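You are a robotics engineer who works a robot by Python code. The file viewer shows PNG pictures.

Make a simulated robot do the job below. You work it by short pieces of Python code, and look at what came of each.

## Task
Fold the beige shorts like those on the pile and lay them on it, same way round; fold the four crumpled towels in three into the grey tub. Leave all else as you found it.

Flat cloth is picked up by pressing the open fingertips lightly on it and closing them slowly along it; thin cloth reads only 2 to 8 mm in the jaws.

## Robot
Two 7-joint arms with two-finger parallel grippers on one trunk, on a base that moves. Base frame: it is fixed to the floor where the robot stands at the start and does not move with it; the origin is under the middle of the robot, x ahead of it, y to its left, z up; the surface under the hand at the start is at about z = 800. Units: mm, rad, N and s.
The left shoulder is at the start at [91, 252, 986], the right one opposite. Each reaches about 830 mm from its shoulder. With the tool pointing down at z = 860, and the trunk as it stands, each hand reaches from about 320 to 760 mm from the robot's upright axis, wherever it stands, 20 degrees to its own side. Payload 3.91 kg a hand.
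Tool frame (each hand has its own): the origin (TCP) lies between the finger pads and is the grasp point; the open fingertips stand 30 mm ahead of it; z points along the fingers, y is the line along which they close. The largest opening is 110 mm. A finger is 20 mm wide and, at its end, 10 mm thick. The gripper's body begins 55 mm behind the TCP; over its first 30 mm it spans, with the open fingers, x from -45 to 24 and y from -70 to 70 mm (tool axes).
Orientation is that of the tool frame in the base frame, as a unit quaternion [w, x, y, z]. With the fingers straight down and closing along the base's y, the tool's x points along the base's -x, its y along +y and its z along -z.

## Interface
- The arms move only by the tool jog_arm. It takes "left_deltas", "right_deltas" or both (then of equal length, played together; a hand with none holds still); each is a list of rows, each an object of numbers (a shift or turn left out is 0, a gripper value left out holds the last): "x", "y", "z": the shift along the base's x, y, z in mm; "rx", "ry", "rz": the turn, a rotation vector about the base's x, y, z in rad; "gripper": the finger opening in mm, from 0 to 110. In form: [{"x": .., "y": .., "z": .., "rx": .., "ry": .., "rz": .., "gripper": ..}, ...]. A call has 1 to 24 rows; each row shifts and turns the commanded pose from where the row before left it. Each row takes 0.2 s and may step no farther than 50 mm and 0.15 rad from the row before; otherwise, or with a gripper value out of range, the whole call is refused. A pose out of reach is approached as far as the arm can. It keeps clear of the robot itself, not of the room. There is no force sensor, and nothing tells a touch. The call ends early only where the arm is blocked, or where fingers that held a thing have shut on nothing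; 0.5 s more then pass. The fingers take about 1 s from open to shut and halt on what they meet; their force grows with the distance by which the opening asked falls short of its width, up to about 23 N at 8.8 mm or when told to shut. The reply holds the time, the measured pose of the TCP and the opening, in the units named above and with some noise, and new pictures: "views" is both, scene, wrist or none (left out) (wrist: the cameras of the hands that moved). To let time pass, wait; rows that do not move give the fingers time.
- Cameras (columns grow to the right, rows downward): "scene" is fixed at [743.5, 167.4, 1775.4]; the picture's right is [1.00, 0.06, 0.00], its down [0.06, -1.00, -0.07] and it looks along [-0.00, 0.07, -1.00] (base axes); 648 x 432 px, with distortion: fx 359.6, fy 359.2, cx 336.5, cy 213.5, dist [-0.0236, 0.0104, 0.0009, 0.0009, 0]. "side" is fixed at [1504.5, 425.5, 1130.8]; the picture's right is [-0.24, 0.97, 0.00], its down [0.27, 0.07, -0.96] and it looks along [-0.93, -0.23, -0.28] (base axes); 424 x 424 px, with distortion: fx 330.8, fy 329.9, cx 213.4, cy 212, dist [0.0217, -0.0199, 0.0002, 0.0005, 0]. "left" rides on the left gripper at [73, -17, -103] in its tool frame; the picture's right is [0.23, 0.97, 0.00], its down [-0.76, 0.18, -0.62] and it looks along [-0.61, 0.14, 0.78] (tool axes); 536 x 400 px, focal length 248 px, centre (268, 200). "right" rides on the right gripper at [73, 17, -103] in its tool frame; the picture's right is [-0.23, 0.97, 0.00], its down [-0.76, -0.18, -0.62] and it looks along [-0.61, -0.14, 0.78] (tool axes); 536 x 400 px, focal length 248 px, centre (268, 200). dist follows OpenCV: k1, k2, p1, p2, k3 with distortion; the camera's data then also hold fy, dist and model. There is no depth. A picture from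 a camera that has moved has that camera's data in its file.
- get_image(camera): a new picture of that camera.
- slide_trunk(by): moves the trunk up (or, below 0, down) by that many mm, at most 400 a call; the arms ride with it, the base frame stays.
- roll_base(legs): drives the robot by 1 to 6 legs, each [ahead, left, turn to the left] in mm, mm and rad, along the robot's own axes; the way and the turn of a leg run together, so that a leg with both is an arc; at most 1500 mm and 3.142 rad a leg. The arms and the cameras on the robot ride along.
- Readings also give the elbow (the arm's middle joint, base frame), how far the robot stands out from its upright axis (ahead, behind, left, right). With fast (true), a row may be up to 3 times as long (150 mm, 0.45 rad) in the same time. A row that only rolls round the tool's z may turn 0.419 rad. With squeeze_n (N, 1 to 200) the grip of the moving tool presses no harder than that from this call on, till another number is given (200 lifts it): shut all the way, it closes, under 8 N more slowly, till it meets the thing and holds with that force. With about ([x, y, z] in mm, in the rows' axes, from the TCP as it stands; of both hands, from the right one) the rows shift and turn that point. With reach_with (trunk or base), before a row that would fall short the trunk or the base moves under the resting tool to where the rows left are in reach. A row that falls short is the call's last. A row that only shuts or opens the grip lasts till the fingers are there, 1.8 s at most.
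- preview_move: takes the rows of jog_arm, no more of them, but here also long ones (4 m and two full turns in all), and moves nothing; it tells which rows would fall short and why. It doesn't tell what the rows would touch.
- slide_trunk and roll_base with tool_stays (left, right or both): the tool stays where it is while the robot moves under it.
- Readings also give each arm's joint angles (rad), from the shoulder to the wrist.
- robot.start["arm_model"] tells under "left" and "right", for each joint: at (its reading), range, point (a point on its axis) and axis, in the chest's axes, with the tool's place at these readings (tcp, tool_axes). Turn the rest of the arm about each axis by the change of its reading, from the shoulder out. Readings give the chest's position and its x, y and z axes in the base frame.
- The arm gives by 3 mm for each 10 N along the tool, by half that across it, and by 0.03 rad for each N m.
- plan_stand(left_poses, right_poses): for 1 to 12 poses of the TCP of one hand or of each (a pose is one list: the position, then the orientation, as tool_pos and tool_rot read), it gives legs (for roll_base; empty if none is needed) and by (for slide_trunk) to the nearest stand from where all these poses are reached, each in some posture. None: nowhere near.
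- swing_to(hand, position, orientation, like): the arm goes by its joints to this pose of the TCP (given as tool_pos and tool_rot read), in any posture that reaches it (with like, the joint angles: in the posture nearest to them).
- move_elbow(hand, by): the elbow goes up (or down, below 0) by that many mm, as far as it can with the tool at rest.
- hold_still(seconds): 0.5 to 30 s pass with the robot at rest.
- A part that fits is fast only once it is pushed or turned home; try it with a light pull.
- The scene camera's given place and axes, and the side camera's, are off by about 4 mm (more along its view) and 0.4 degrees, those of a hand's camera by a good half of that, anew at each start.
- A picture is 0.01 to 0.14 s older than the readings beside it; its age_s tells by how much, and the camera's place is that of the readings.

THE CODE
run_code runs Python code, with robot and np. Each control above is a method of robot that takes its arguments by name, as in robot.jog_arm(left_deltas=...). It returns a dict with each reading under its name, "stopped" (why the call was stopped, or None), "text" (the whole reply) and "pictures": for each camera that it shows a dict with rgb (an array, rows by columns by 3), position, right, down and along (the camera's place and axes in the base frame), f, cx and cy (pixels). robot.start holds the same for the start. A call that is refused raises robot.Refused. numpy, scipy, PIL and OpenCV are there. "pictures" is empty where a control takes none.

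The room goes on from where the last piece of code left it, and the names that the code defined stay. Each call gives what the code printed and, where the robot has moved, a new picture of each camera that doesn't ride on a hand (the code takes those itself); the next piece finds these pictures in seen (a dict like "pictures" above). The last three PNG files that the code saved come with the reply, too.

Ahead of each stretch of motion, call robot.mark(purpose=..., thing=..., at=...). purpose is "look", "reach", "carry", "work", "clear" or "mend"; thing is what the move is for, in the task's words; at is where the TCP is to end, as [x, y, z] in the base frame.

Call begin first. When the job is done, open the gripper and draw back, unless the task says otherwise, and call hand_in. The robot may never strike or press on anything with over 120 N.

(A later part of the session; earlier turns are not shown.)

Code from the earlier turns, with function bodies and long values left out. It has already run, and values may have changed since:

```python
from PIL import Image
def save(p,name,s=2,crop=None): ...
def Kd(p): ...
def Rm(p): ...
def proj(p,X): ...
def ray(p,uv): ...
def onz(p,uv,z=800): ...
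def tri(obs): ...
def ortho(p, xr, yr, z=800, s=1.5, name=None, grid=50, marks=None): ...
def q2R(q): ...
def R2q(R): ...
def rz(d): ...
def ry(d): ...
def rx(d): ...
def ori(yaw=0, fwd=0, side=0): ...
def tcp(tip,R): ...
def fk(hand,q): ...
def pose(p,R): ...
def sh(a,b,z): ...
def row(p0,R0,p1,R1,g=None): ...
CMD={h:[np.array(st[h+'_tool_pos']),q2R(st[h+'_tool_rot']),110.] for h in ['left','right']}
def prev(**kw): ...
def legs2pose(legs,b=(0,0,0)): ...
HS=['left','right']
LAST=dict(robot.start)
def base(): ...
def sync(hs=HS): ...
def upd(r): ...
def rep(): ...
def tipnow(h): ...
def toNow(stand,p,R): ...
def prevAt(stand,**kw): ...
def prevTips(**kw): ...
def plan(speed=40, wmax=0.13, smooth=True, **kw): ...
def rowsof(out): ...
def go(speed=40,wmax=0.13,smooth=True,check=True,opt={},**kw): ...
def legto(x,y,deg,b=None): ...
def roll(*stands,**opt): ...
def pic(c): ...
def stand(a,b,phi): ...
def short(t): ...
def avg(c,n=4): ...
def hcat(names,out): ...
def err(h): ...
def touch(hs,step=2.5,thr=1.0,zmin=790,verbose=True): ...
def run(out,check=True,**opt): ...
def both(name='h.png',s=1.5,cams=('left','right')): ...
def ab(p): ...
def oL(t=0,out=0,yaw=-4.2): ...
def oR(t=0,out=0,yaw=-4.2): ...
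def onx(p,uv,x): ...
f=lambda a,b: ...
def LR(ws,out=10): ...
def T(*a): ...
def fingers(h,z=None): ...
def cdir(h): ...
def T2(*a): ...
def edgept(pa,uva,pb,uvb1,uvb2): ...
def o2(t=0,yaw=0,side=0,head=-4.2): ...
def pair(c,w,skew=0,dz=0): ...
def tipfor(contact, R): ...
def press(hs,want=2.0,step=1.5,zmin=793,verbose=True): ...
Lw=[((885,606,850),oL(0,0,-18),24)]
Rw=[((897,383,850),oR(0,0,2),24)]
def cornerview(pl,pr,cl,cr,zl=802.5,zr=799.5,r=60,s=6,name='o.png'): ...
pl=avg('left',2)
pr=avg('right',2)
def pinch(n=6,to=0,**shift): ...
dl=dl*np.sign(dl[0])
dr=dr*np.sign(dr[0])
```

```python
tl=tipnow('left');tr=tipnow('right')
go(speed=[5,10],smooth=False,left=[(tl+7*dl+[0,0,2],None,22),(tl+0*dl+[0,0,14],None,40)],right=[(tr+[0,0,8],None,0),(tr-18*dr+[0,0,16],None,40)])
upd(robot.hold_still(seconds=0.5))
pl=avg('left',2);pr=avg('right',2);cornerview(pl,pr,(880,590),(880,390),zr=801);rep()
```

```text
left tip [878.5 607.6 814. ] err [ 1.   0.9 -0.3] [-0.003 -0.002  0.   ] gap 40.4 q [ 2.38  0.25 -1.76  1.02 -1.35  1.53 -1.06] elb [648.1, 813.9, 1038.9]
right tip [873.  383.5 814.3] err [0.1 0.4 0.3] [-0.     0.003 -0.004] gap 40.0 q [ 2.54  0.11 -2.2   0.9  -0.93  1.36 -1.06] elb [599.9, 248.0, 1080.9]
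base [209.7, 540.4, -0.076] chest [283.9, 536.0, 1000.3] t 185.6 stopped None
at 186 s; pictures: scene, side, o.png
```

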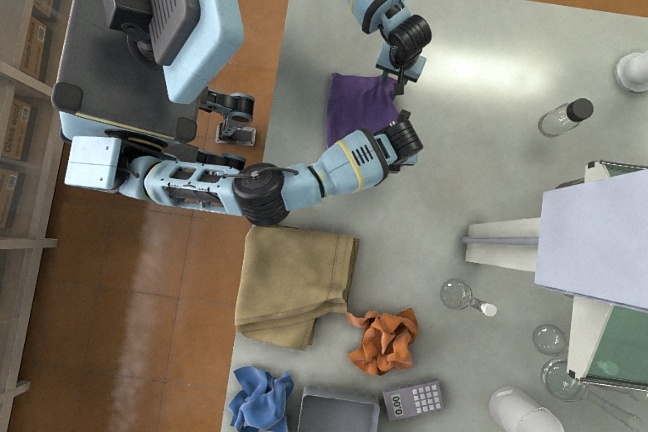

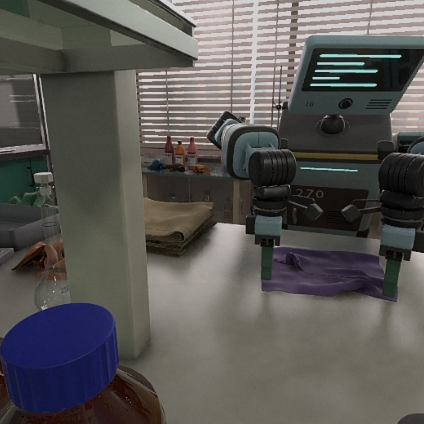

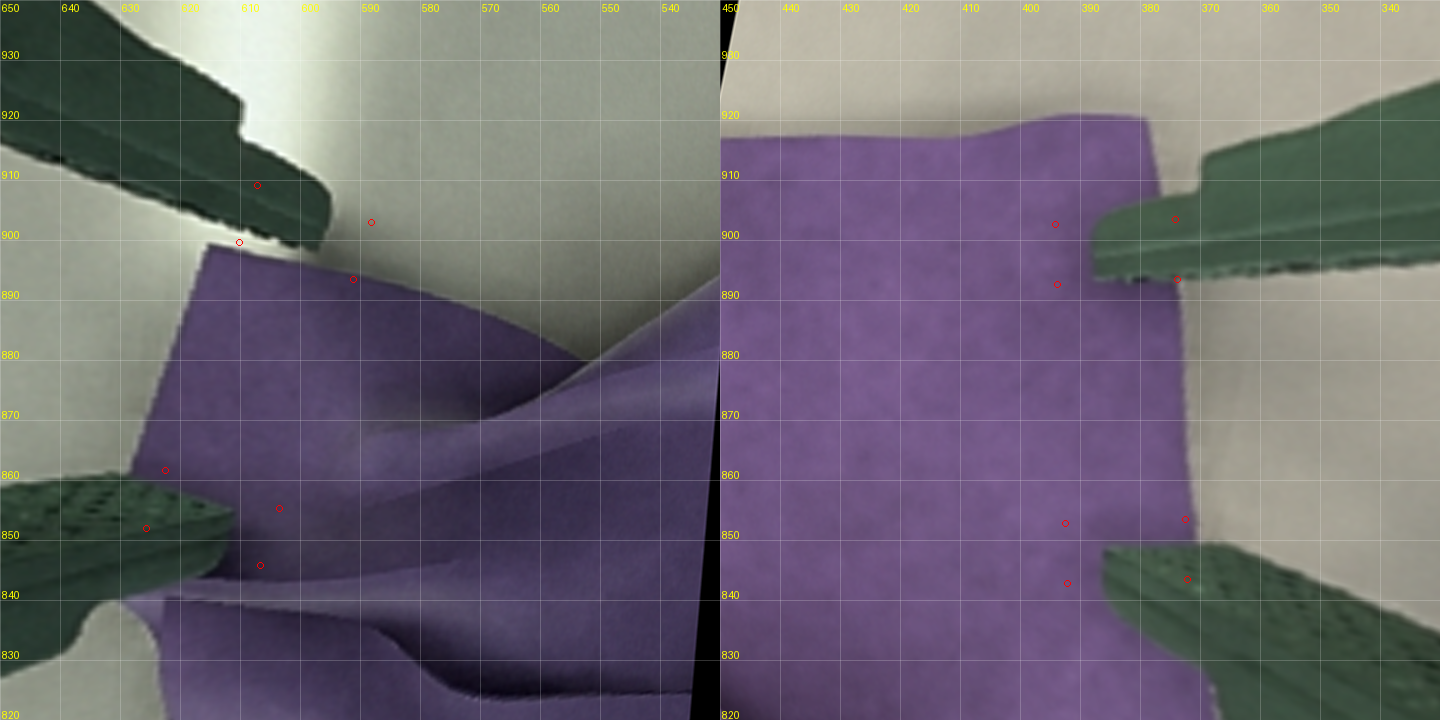

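```python
go(speed=[15,8],smooth=False,left=[((873,612,812),None,37),((873,612,800.5),)],right=[((893,388,812),),((893,388,799.6),)]);print(err('left'),err('right'))
press(HS)
pinch(n=7,left=-6*dl,right=-6*dr);rep()
ps=both('h1.png')
```

```text
[0.9 0.9 1.9] [-0.2  1.1  2.1]
{'left': (800.5, 1.9), 'right': (799.6, 2.1)}
left tip [868.6 614.4 802.5] err [1.3 0.5 2. ] [-0.    -0.     0.003] gap 2.4 q [ 2.37  0.29 -1.76  1.1  -1.37  1.51 -1.02] elb [647.0, 829.0, 1035.0]
right tip [887.  388.5 801.8] err [-0.1  0.8  2.2] [-0.004 -0.004 -0.004] gap 2.4 q [ 2.48  0.05 -2.19  0.77 -0.94  1.38 -1.11] elb [606.9, 266.0, 1062.2]
base [209.7, 540.4, -0.076] chest [283.4, 536.1, 1000.3] t 190.6 stopped None
at 191 s; pictures: scene, side, h1.png
```

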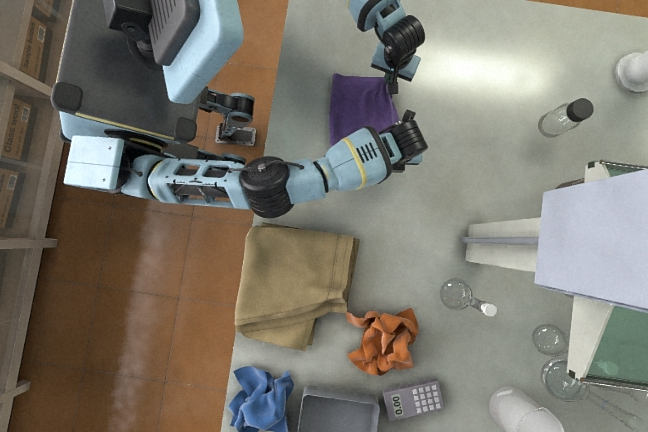

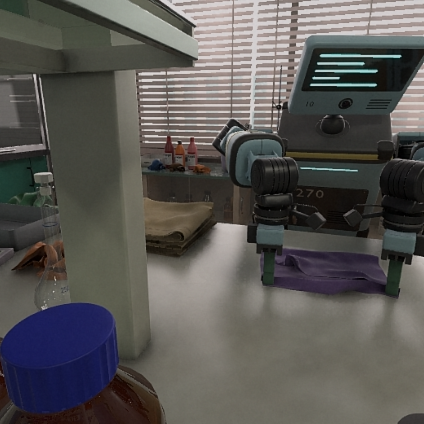

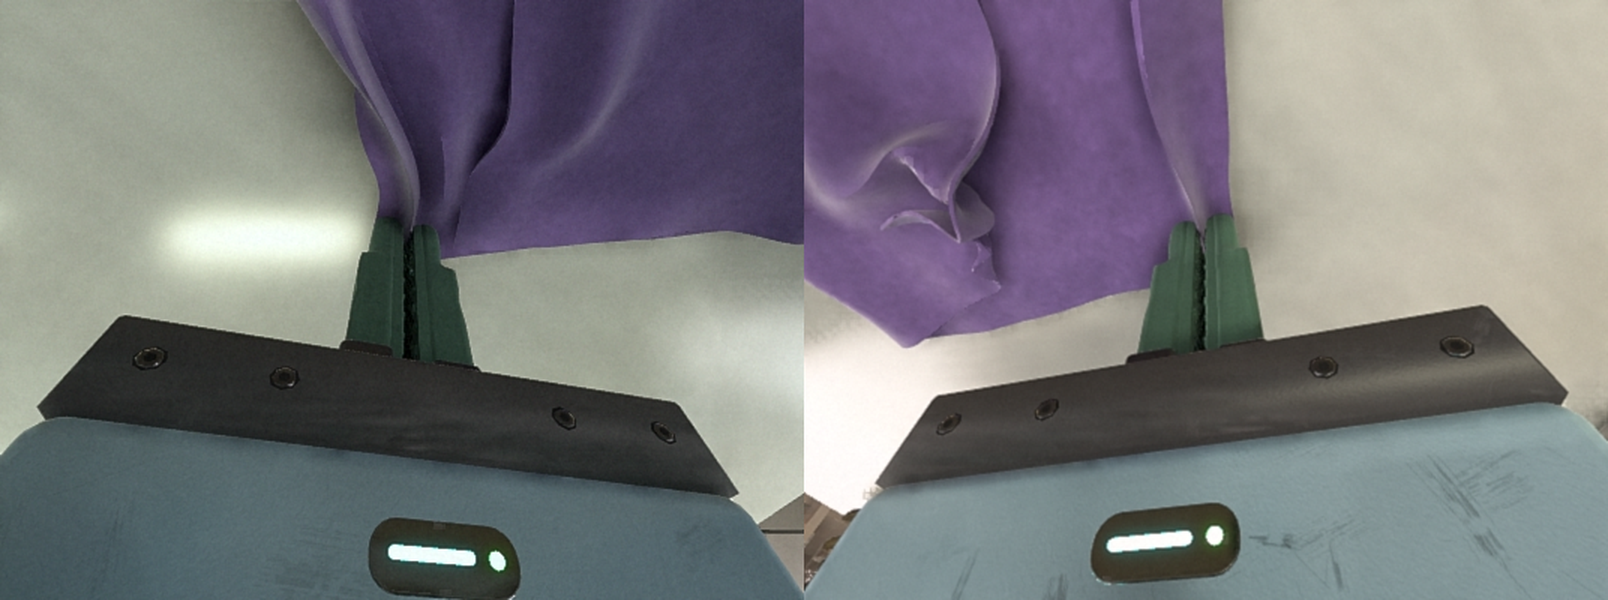

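```python
robot.mark(purpose='work',thing='purple towel: hang it out',at=[850,610,1190])
def LRw(ws,w,out=8):
    Lw=[];Rw=[]
    for cx,cz,t_ in ws:
        a,b=pair((cx,497+(858-cx)*0.073,cz),w)
        Lw.append((a,oL(t_,out)));Rw.append((b,oR(t_,out)))
    return dict(left=Lw,right=Rw)
k_=LRw([(860,880,8),(830,1000,22),(850,1165,45)],237)
print(prevTips(**k_))
go(speed=26,**k_);rep()
upd(robot.hold_still(seconds=0.8))
sd=avg('side',2);save(sd,'b.png',4,(220,50,424,330));ps=both('h1.png')
```

```text
every row is in reach
left tip [ 860.   616.  1164.8] err [ 1.3  0.2 -0.2] [-0.002 -0.001  0.003] gap 2.4 q [ 2.73  0.46 -1.3   1.41 -1.74  1.57 -0.66] elb [592.0, 889.0, 1150.2]
right tip [ 840.8  380.1 1165.1] err [-0.5  0.7  0.2] [ 0.001  0.004 -0.001] gap 2.4 q [ 2.75  0.44 -1.32  1.4  -1.72  1.56 -0.65] elb [535.9, 146.9, 1155.0]
base [209.6, 540.4, -0.076] chest [284.0, 536.0, 999.3] t 194.0 stopped None
at 195 s; pictures: scene, side, b.png, h1.png
```

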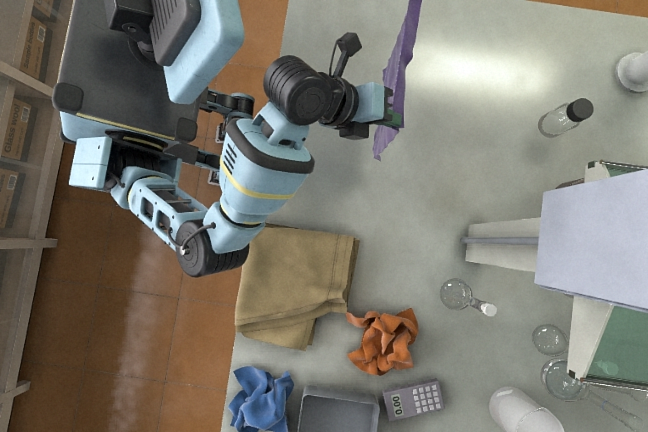

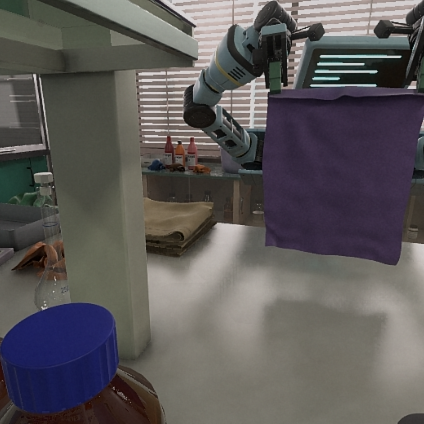

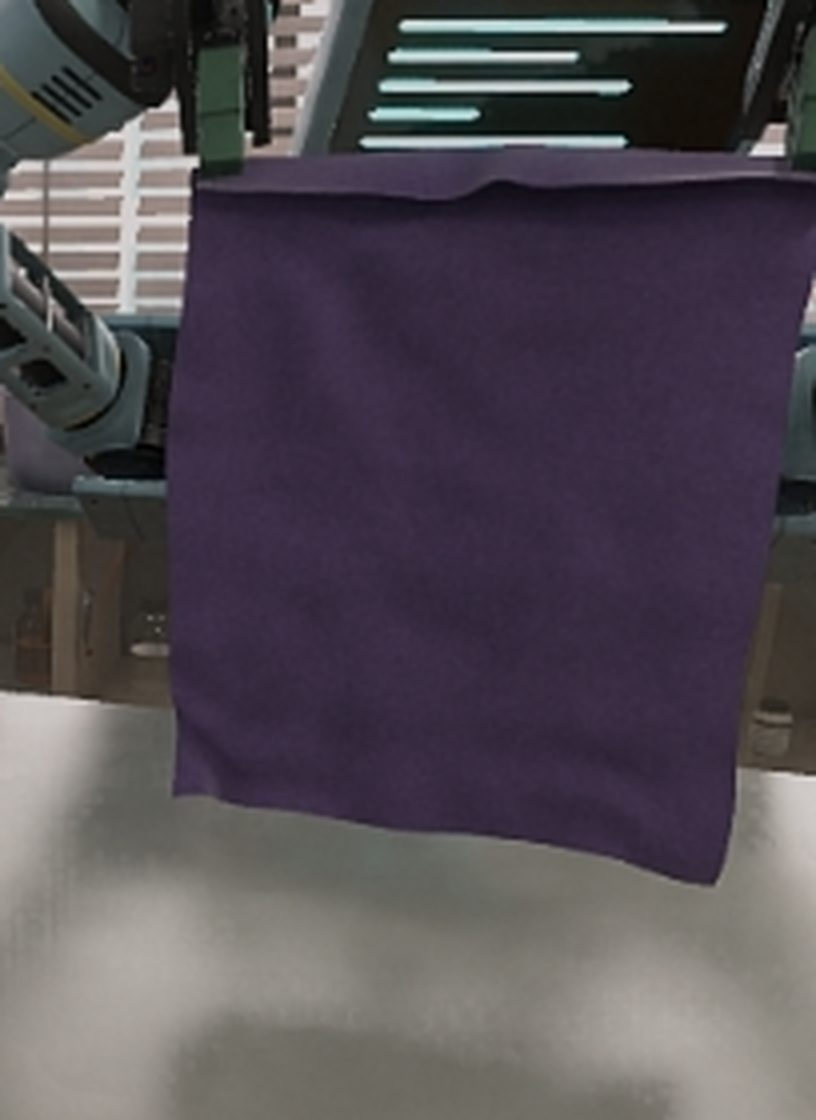

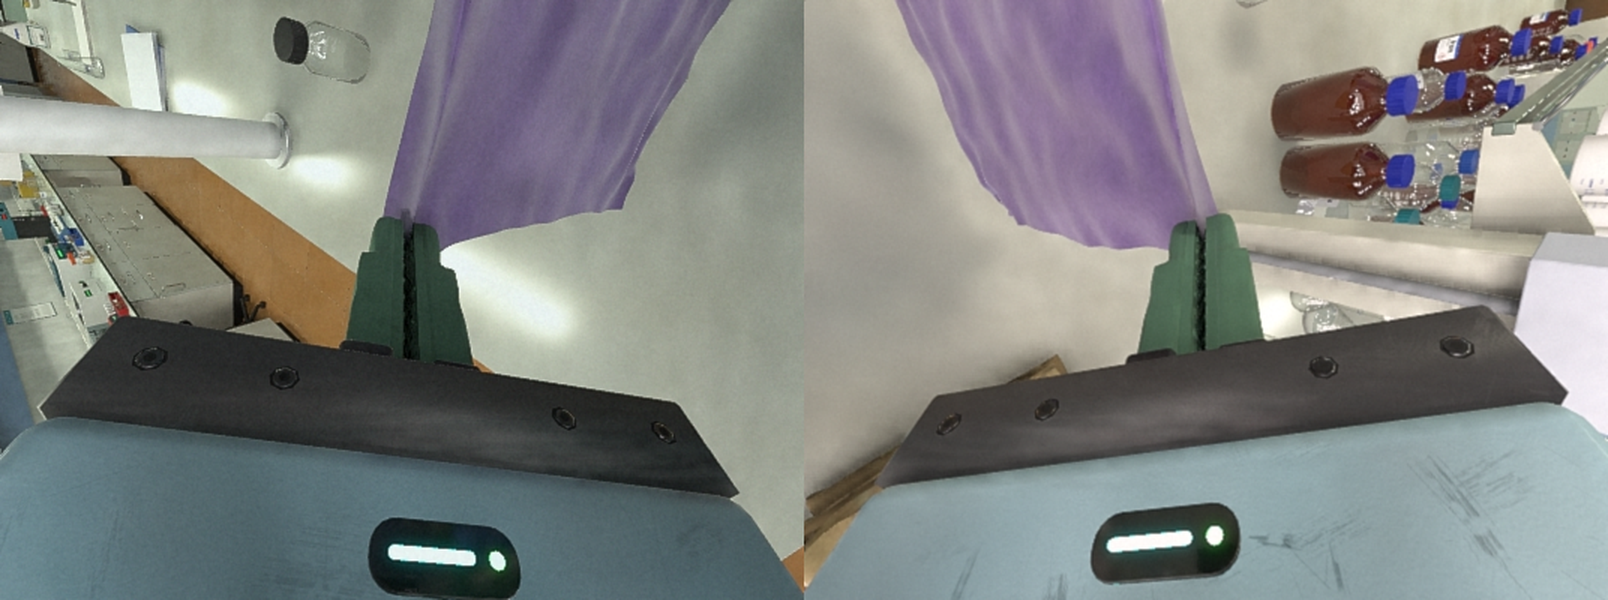

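```python
print(onx(sd,[(220+175/4,50+795/4)],838),onx(sd,[(220+716/4,50+884/4)],862))
robot.mark(purpose='work',thing='purple towel: lay down and fold the first third',at=[718,625,845])
k_=LRw([(915,1120,42),(872,1092,38),(760,985,25),(652,876,8)],237)
print(prevTips(**k_))
go(speed=[30,20,26,24],**k_);rep()
sd=avg('side',2);sc=avg('scene',3)
ortho(sc,(580,980),(300,720),801,2.4,'o.png');save(sd,'b.png',4,(230,180,424,360))
```

```text
[[838. 372. 858.]] [[862. 629. 848.]]
every row is in reach
left tip [661.6 630.9 875.8] err [ 1.   0.7 -0.2] [-0.002 -0.     0.003] gap 2.4 q [ 2.35  0.73 -1.38  2.17 -1.44  1.59 -0.11] elb [598.1, 963.9, 1031.0]
right tip [642.4 395.  875.7] err [-0.9  1.2 -0.3] [-0.001  0.    -0.006] gap 2.4 q [ 2.37  0.7  -1.4   2.16 -1.44  1.57 -0.09] elb [534.8, 71.8, 1036.2]
base [209.7, 540.4, -0.076] chest [284.4, 536.0, 998.5] t 199.3 stopped None
at 199 s; pictures: scene, side, o.png, b.png
```

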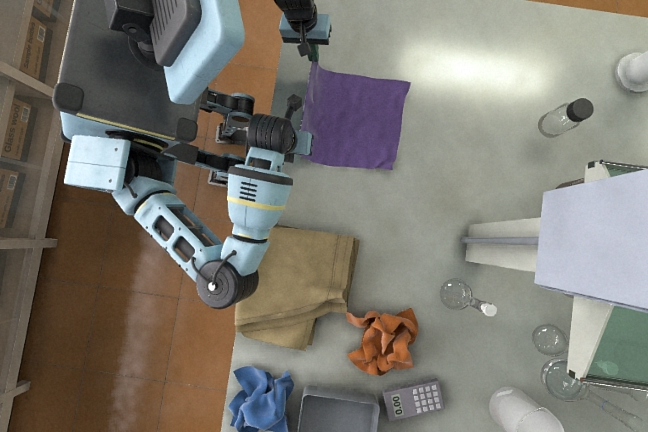

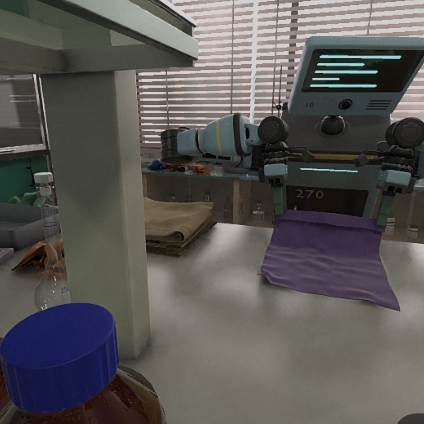

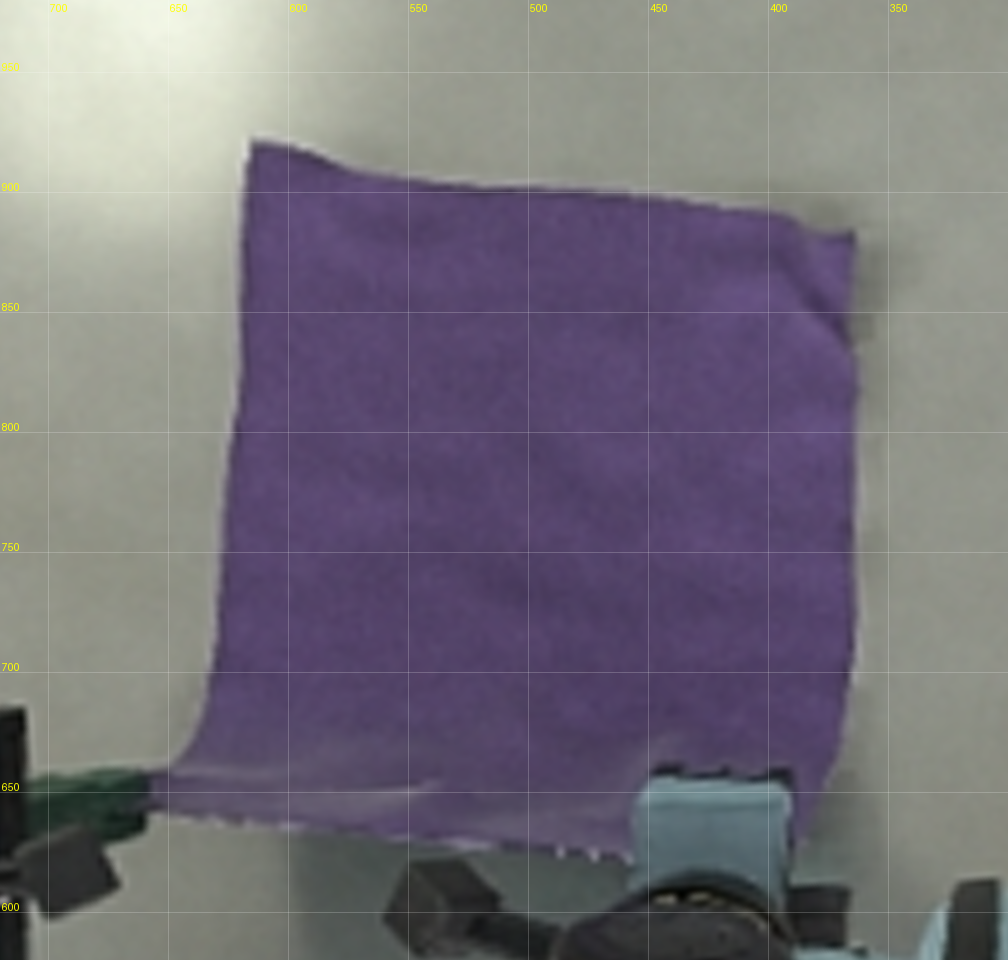

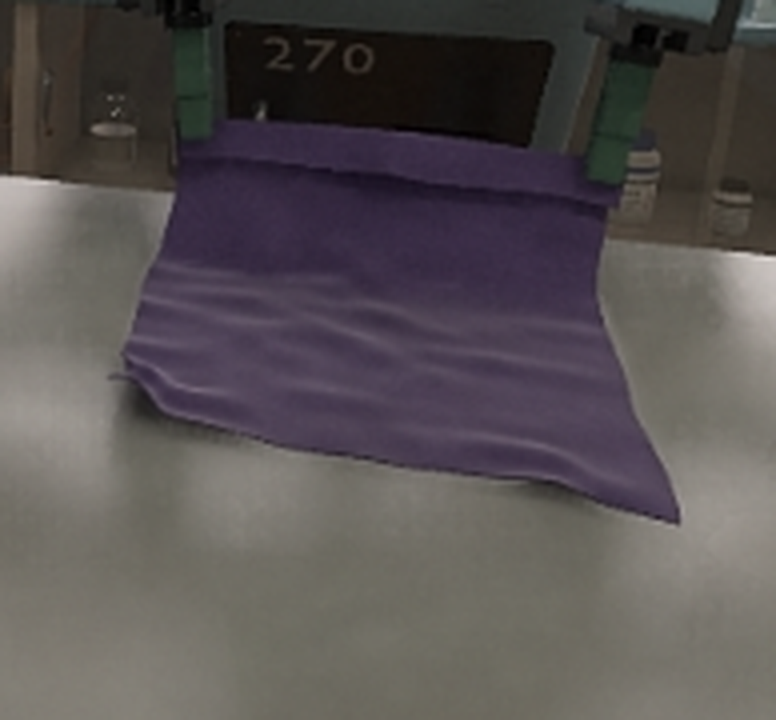

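```python
rep()
ps=pic('scene'); pd=pic('side')
save(pd,'side.png',2)
ortho(ps,(500,1100),(200,800),802,1.5,'o.png',50)
```

```text
left tip [661.6 630.9 875.8] err [ 1.   0.7 -0.2] [-0.002 -0.     0.003] gap 2.4 q [ 2.35  0.73 -1.38  2.17 -1.44  1.59 -0.11] elb [598.1, 963.9, 1031.0]
right tip [642.4 395.  875.7] err [-0.9  1.2 -0.3] [-0.001  0.    -0.006] gap 2.4 q [ 2.37  0.7  -1.4   2.16 -1.44  1.57 -0.09] elb [534.8, 71.8, 1036.2]
base [209.7, 540.4, -0.076] chest [284.4, 536.0, 998.5] t 199.3 stopped None
at 199 s; pictures: side.png, o.png
```

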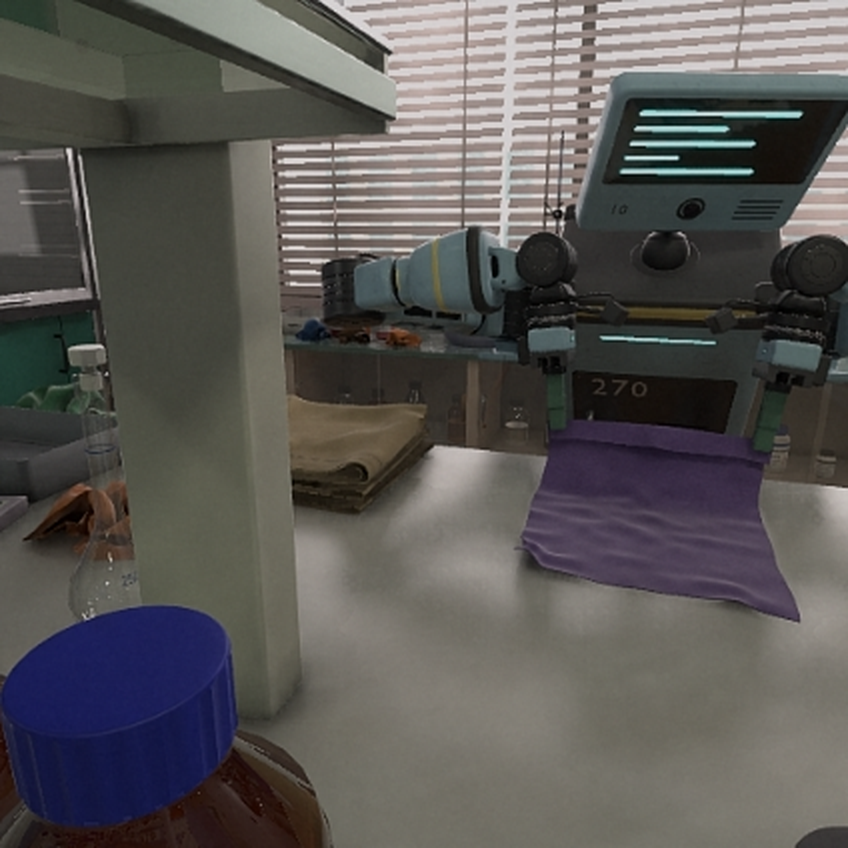

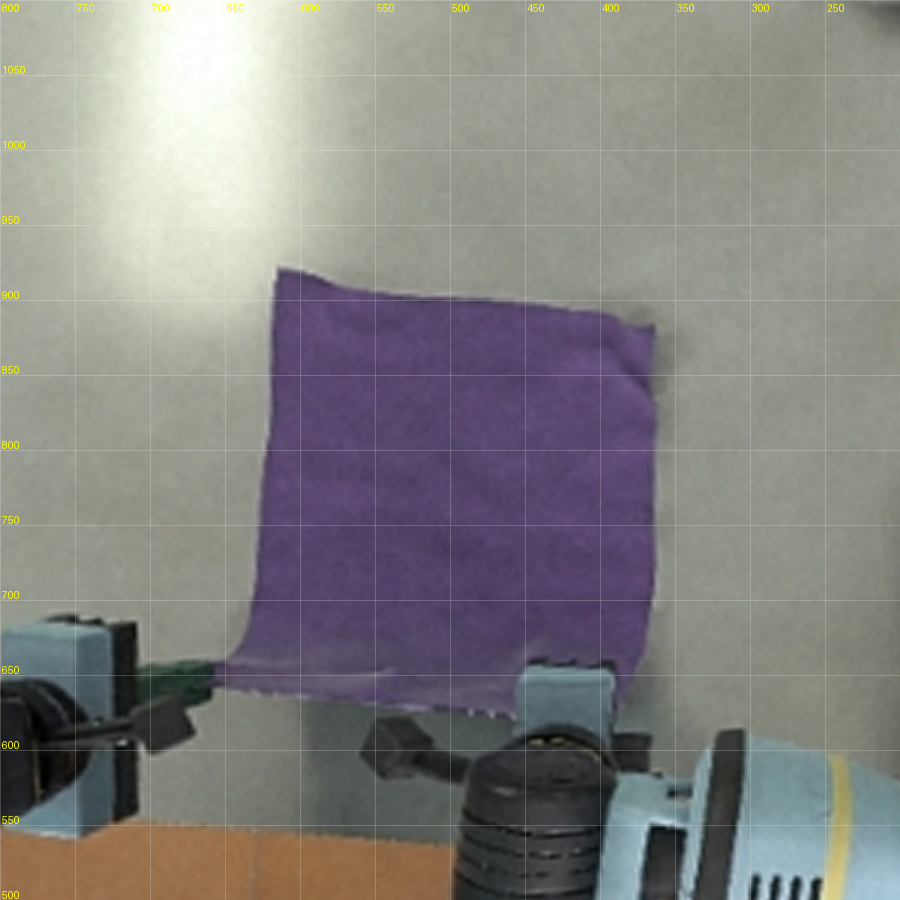

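```python
ps_=both('h.png',1.5)
save(pd,'side.png',5,(250,190,410,320))
```

```text
at 199 s; pictures: h.png, side.png
```

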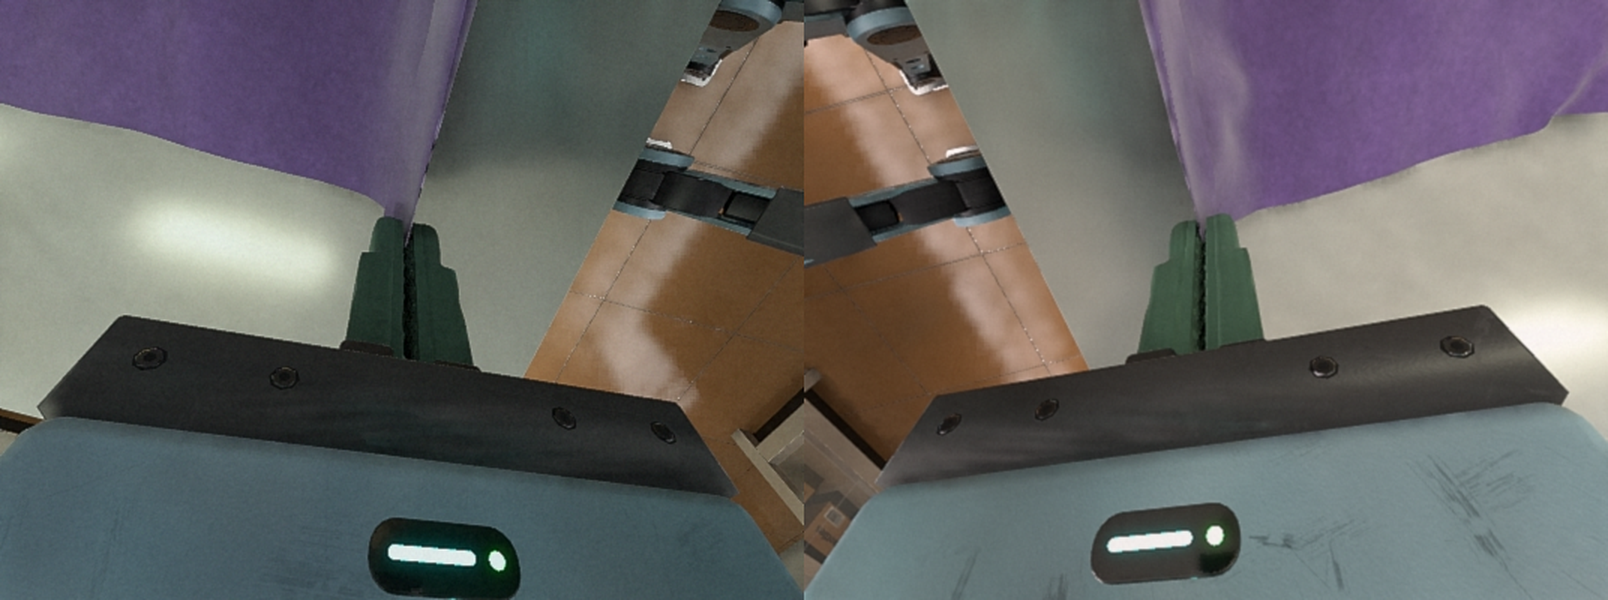

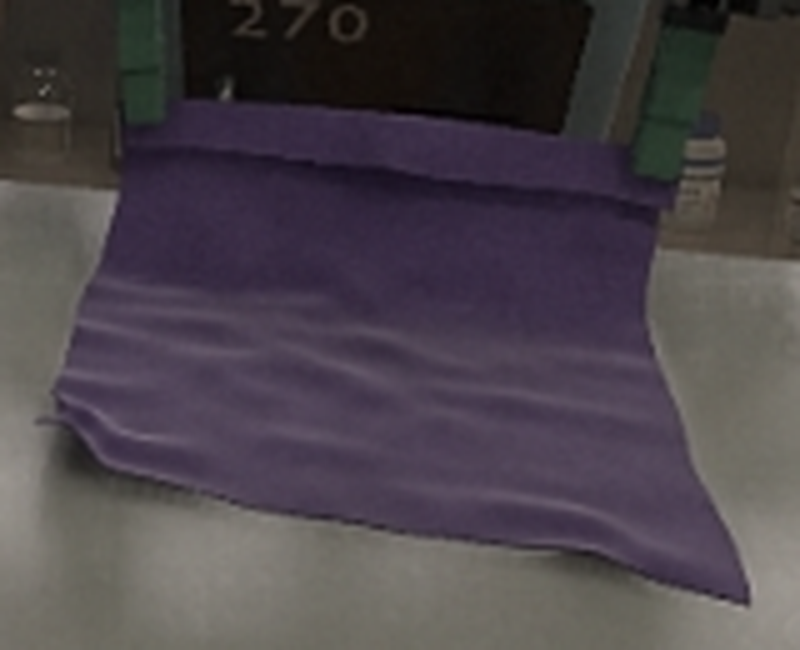

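```python
robot.mark(purpose='work',thing='purple towel',at=[745,505,856])
go(speed=15,**LRw([(690,870,2),(745,828,-6)],236))
rep()
ps=pic('scene'); pd=pic('side')
save(pd,'side.png',5,(250,190,410,320))
ortho(ps,(550,1000),(280,730),802,2,'o.png',50)
ps_=both('h.png',1.5)
```

```text
left tip [754.5 623.6 827.4] err [ 0.8  0.6 -0.5] [ 0.002 -0.002  0.001] gap 2.4 q [ 2.24  0.57 -1.45  1.63 -1.38  1.63 -0.48] elb [626.1, 917.3, 1001.0]
right tip [735.3 388.7 828. ] err [-1.   1.1 -0. ] [-0.002  0.003 -0.003] gap 2.4 q [ 2.26  0.55 -1.48  1.62 -1.36  1.62 -0.46] elb [569.0, 115.1, 1006.1]
base [209.7, 540.4, -0.076] chest [284.3, 535.8, 998.5] t 201.4 stopped None
at 202 s; pictures: scene, side, side.png, o.png, h.png
```

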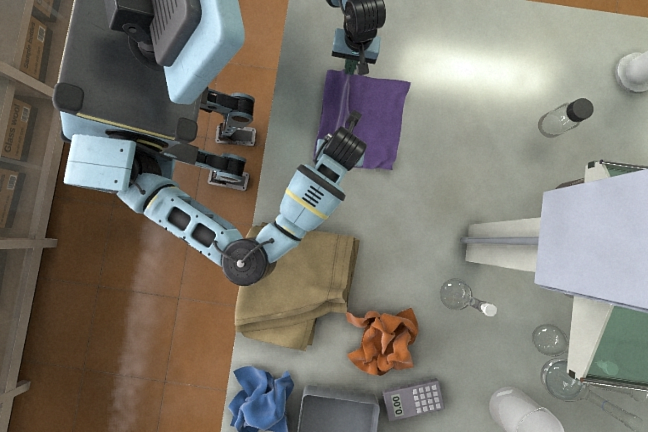

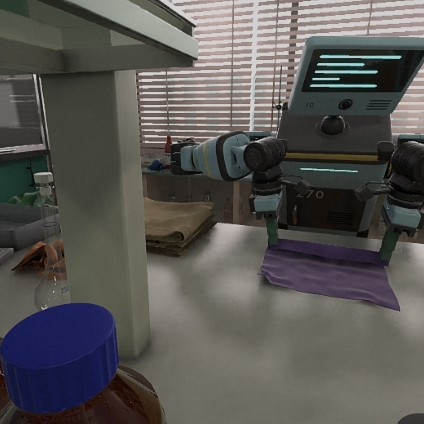

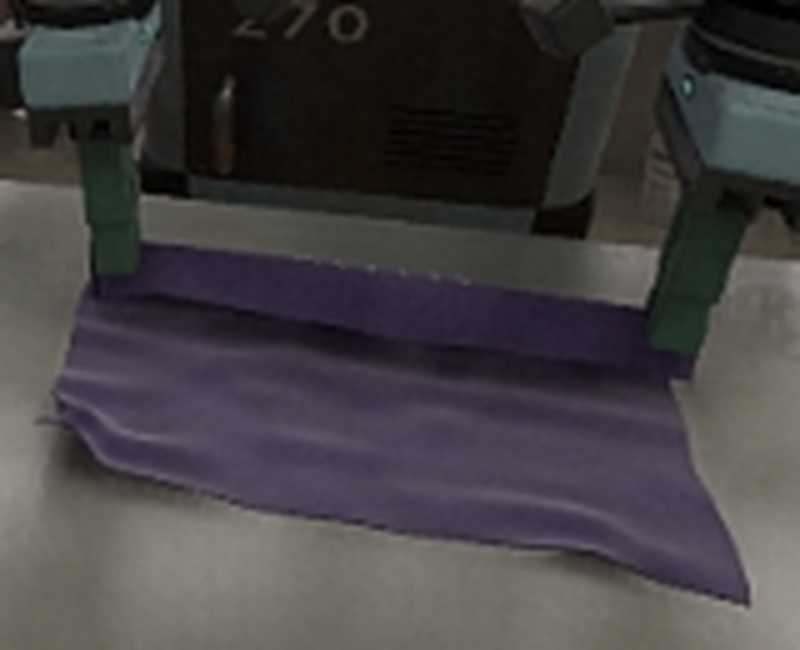

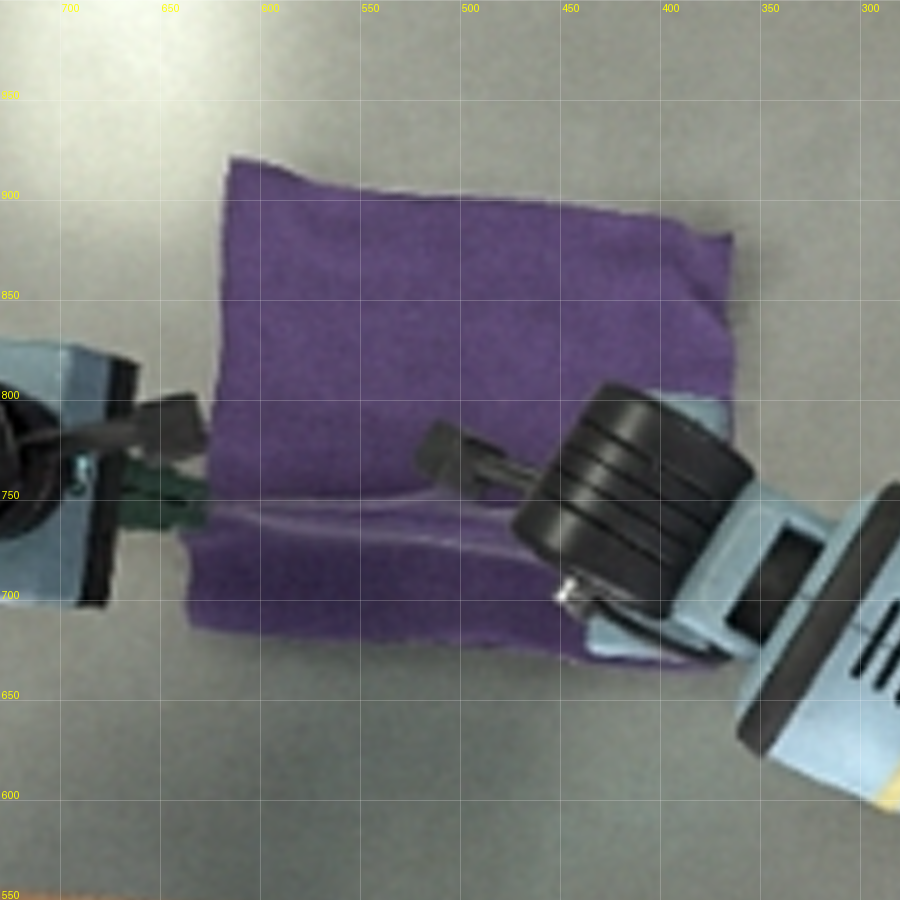

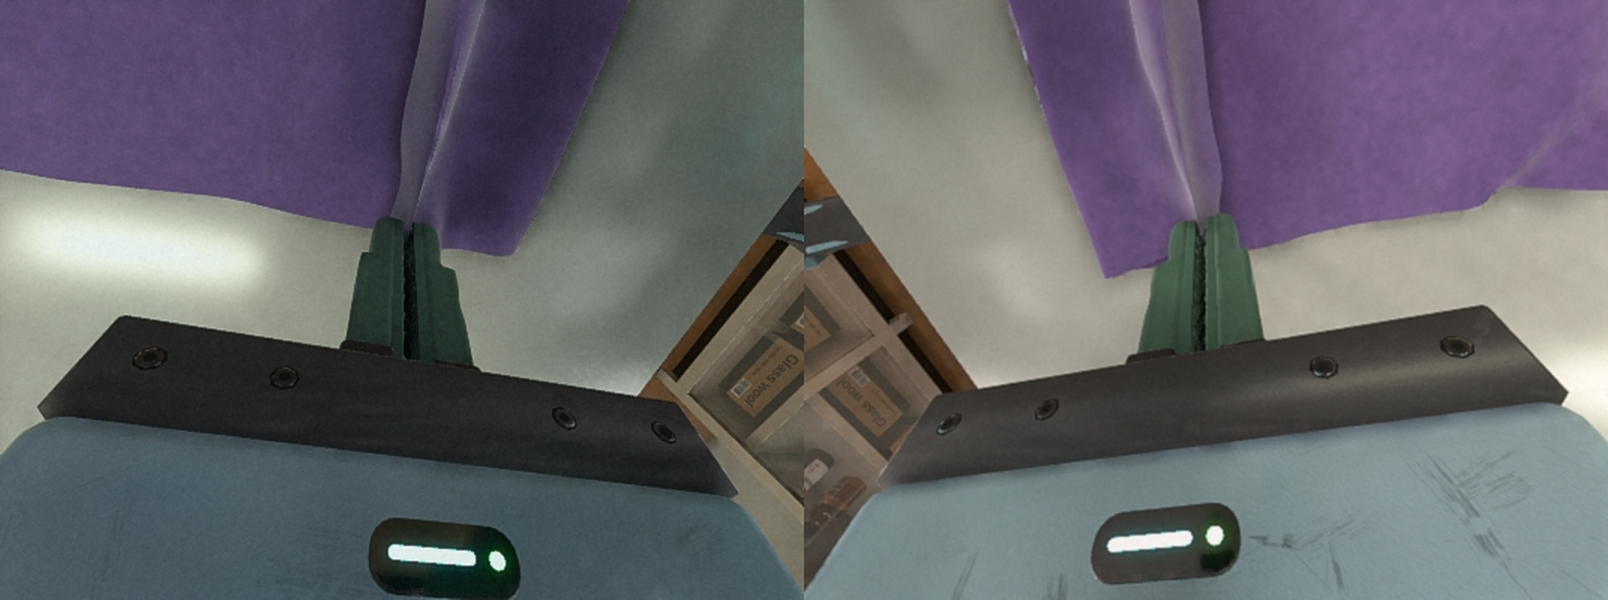

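```python
robot.mark(purpose='work',thing='purple towel',at=[746,499,854])
d=np.array([1,-7,-3.])
go(speed=8,left=[(tipnow('left')+d,)],right=[(tipnow('right')+d,)])
robot.mark(purpose='clear',thing='purple towel',at=[790,497,900])
pinch(n=3,to=38,left=[6,-0.4,0],right=[6,-0.4,0])
go(speed=22,left=[(tipnow('left')+[12,0,30],),(np.array([820,612,885.]),oL(5,8))],right=[(tipnow('right')+[12,0,30],),(np.array([795,376,885.]),oR(5,8))])
rep()
ps=pic('scene'); pd=pic('side')
save(pd,'side.png',5,(250,190,410,320))
ortho(ps,(550,1000),(280,730),802,2,'o.png',50)
ps_=both('h.png',1.5)
```

```text
left tip [821.5 612.9 884.7] err [ 1.4  0.8 -0.3] [ 0.001 -0.003 -0.001] gap 37.6 q [ 2.34  0.48 -1.42  1.46 -1.48  1.63 -0.59] elb [633.0, 891.8, 1030.9]
right tip [794.7 377.  885.1] err [-0.4  0.9  0.1] [ 0.004 -0.003 -0.002] gap 37.6 q [ 2.35  0.51 -1.43  1.5  -1.46  1.62 -0.57] elb [570.8, 124.0, 1033.8]
base [209.7, 540.4, -0.076] chest [284.4, 536.0, 998.5] t 204.7 stopped None
at 205 s; pictures: scene, side, side.png, o.png, h.png
```

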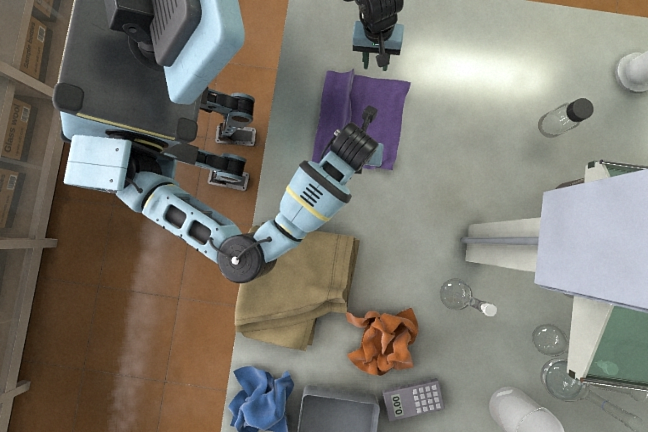

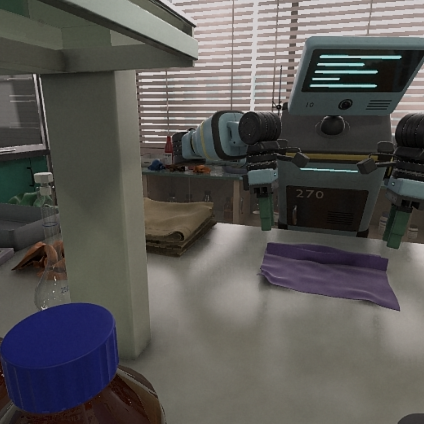

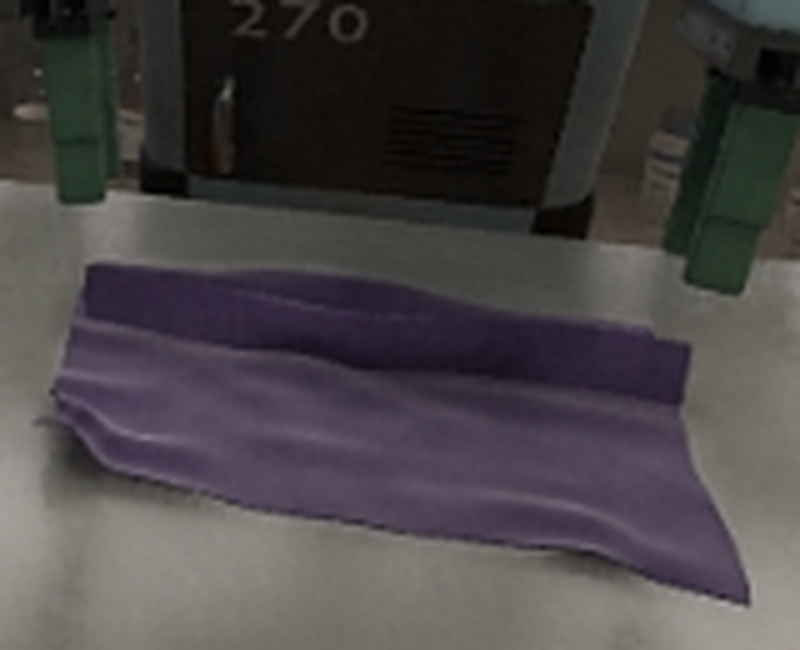

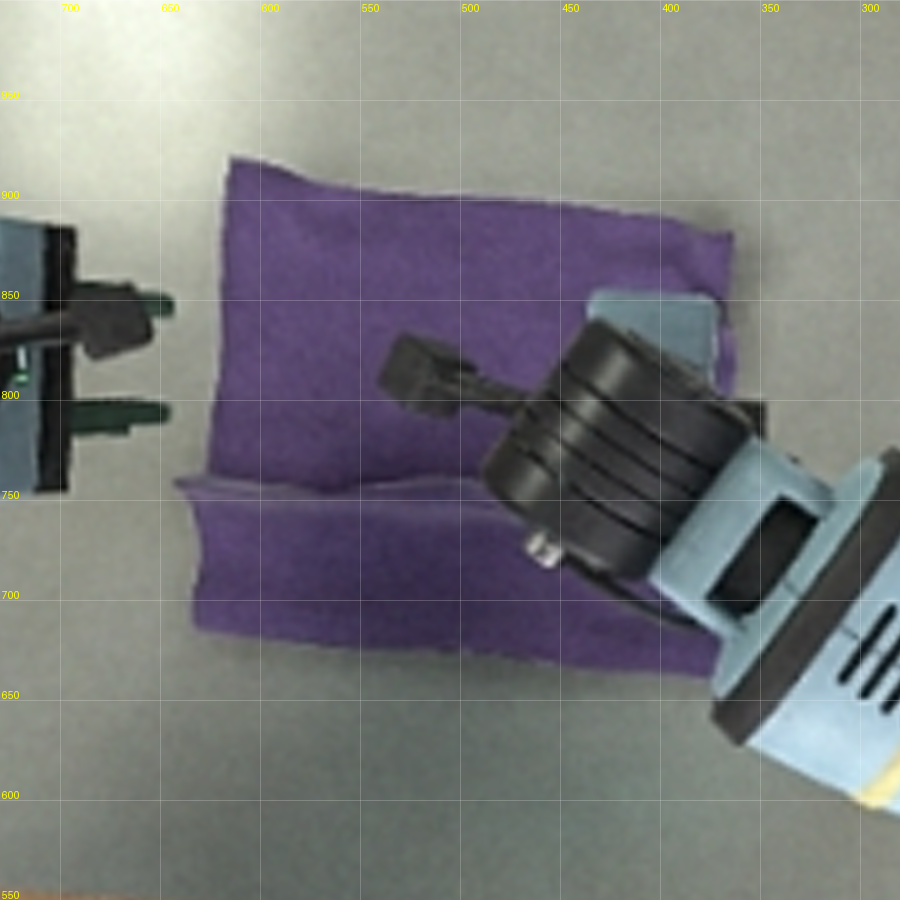

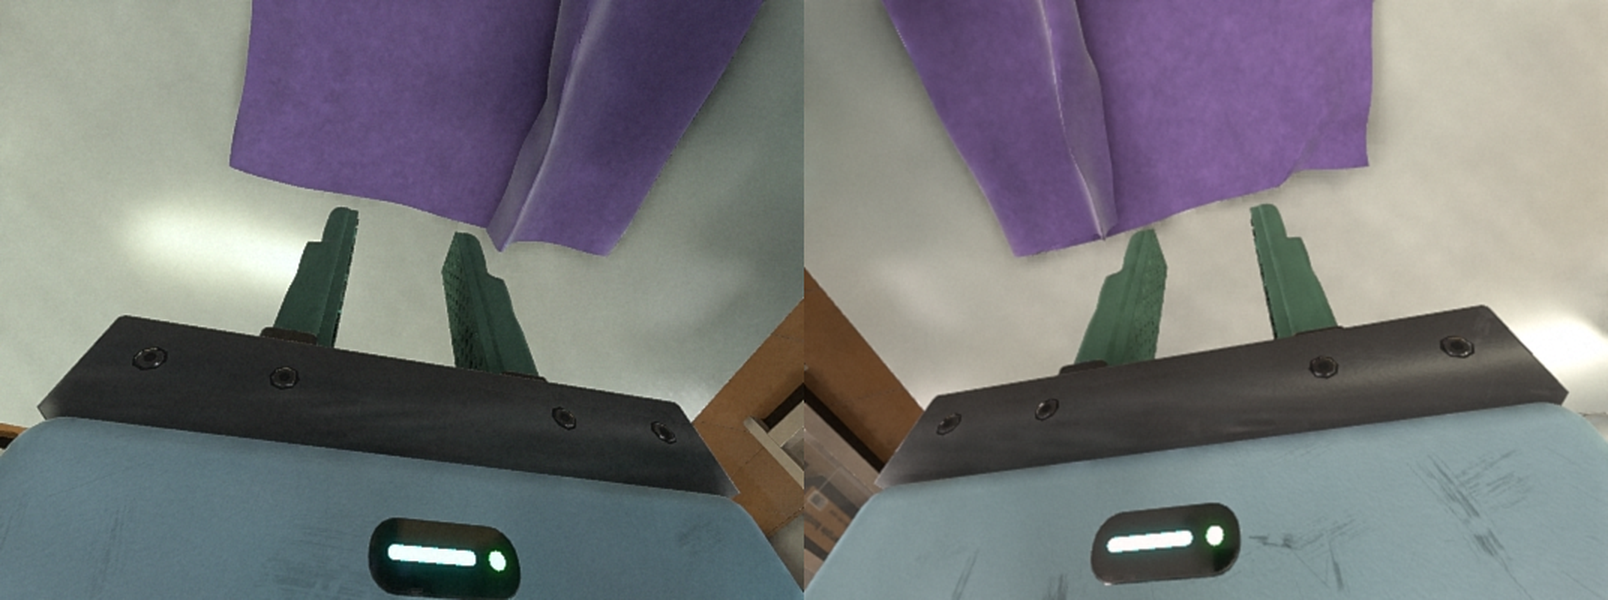

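```python
pl,pr=ps_['left'],ps_['right']
print(T2((pl,(500,249),1.5,(0,0)),(pd,(690,343),5,(250,190))))
print(T2((pr,(1103-804,238),1.5,(0,0)),(pd,(88,265),5,(250,190))))
save(pl,'a.png',3.5,(250,0,520,200)); save(pr,'b.png',3.5,(30,0,300,200))
ortho(avg('scene',4),(650,820),(440,680),815,4,'o.png',10)
```

```text
(array([767.9, 630.3, 832.9]), [(-1.3, 3.4), (-1.5, 0.2)])
(array([738.5, 374.1, 833.2]), [(0.7, 2.2), (0.7, 0.3)])
at 205 s; pictures: a.png, b.png, o.png
```

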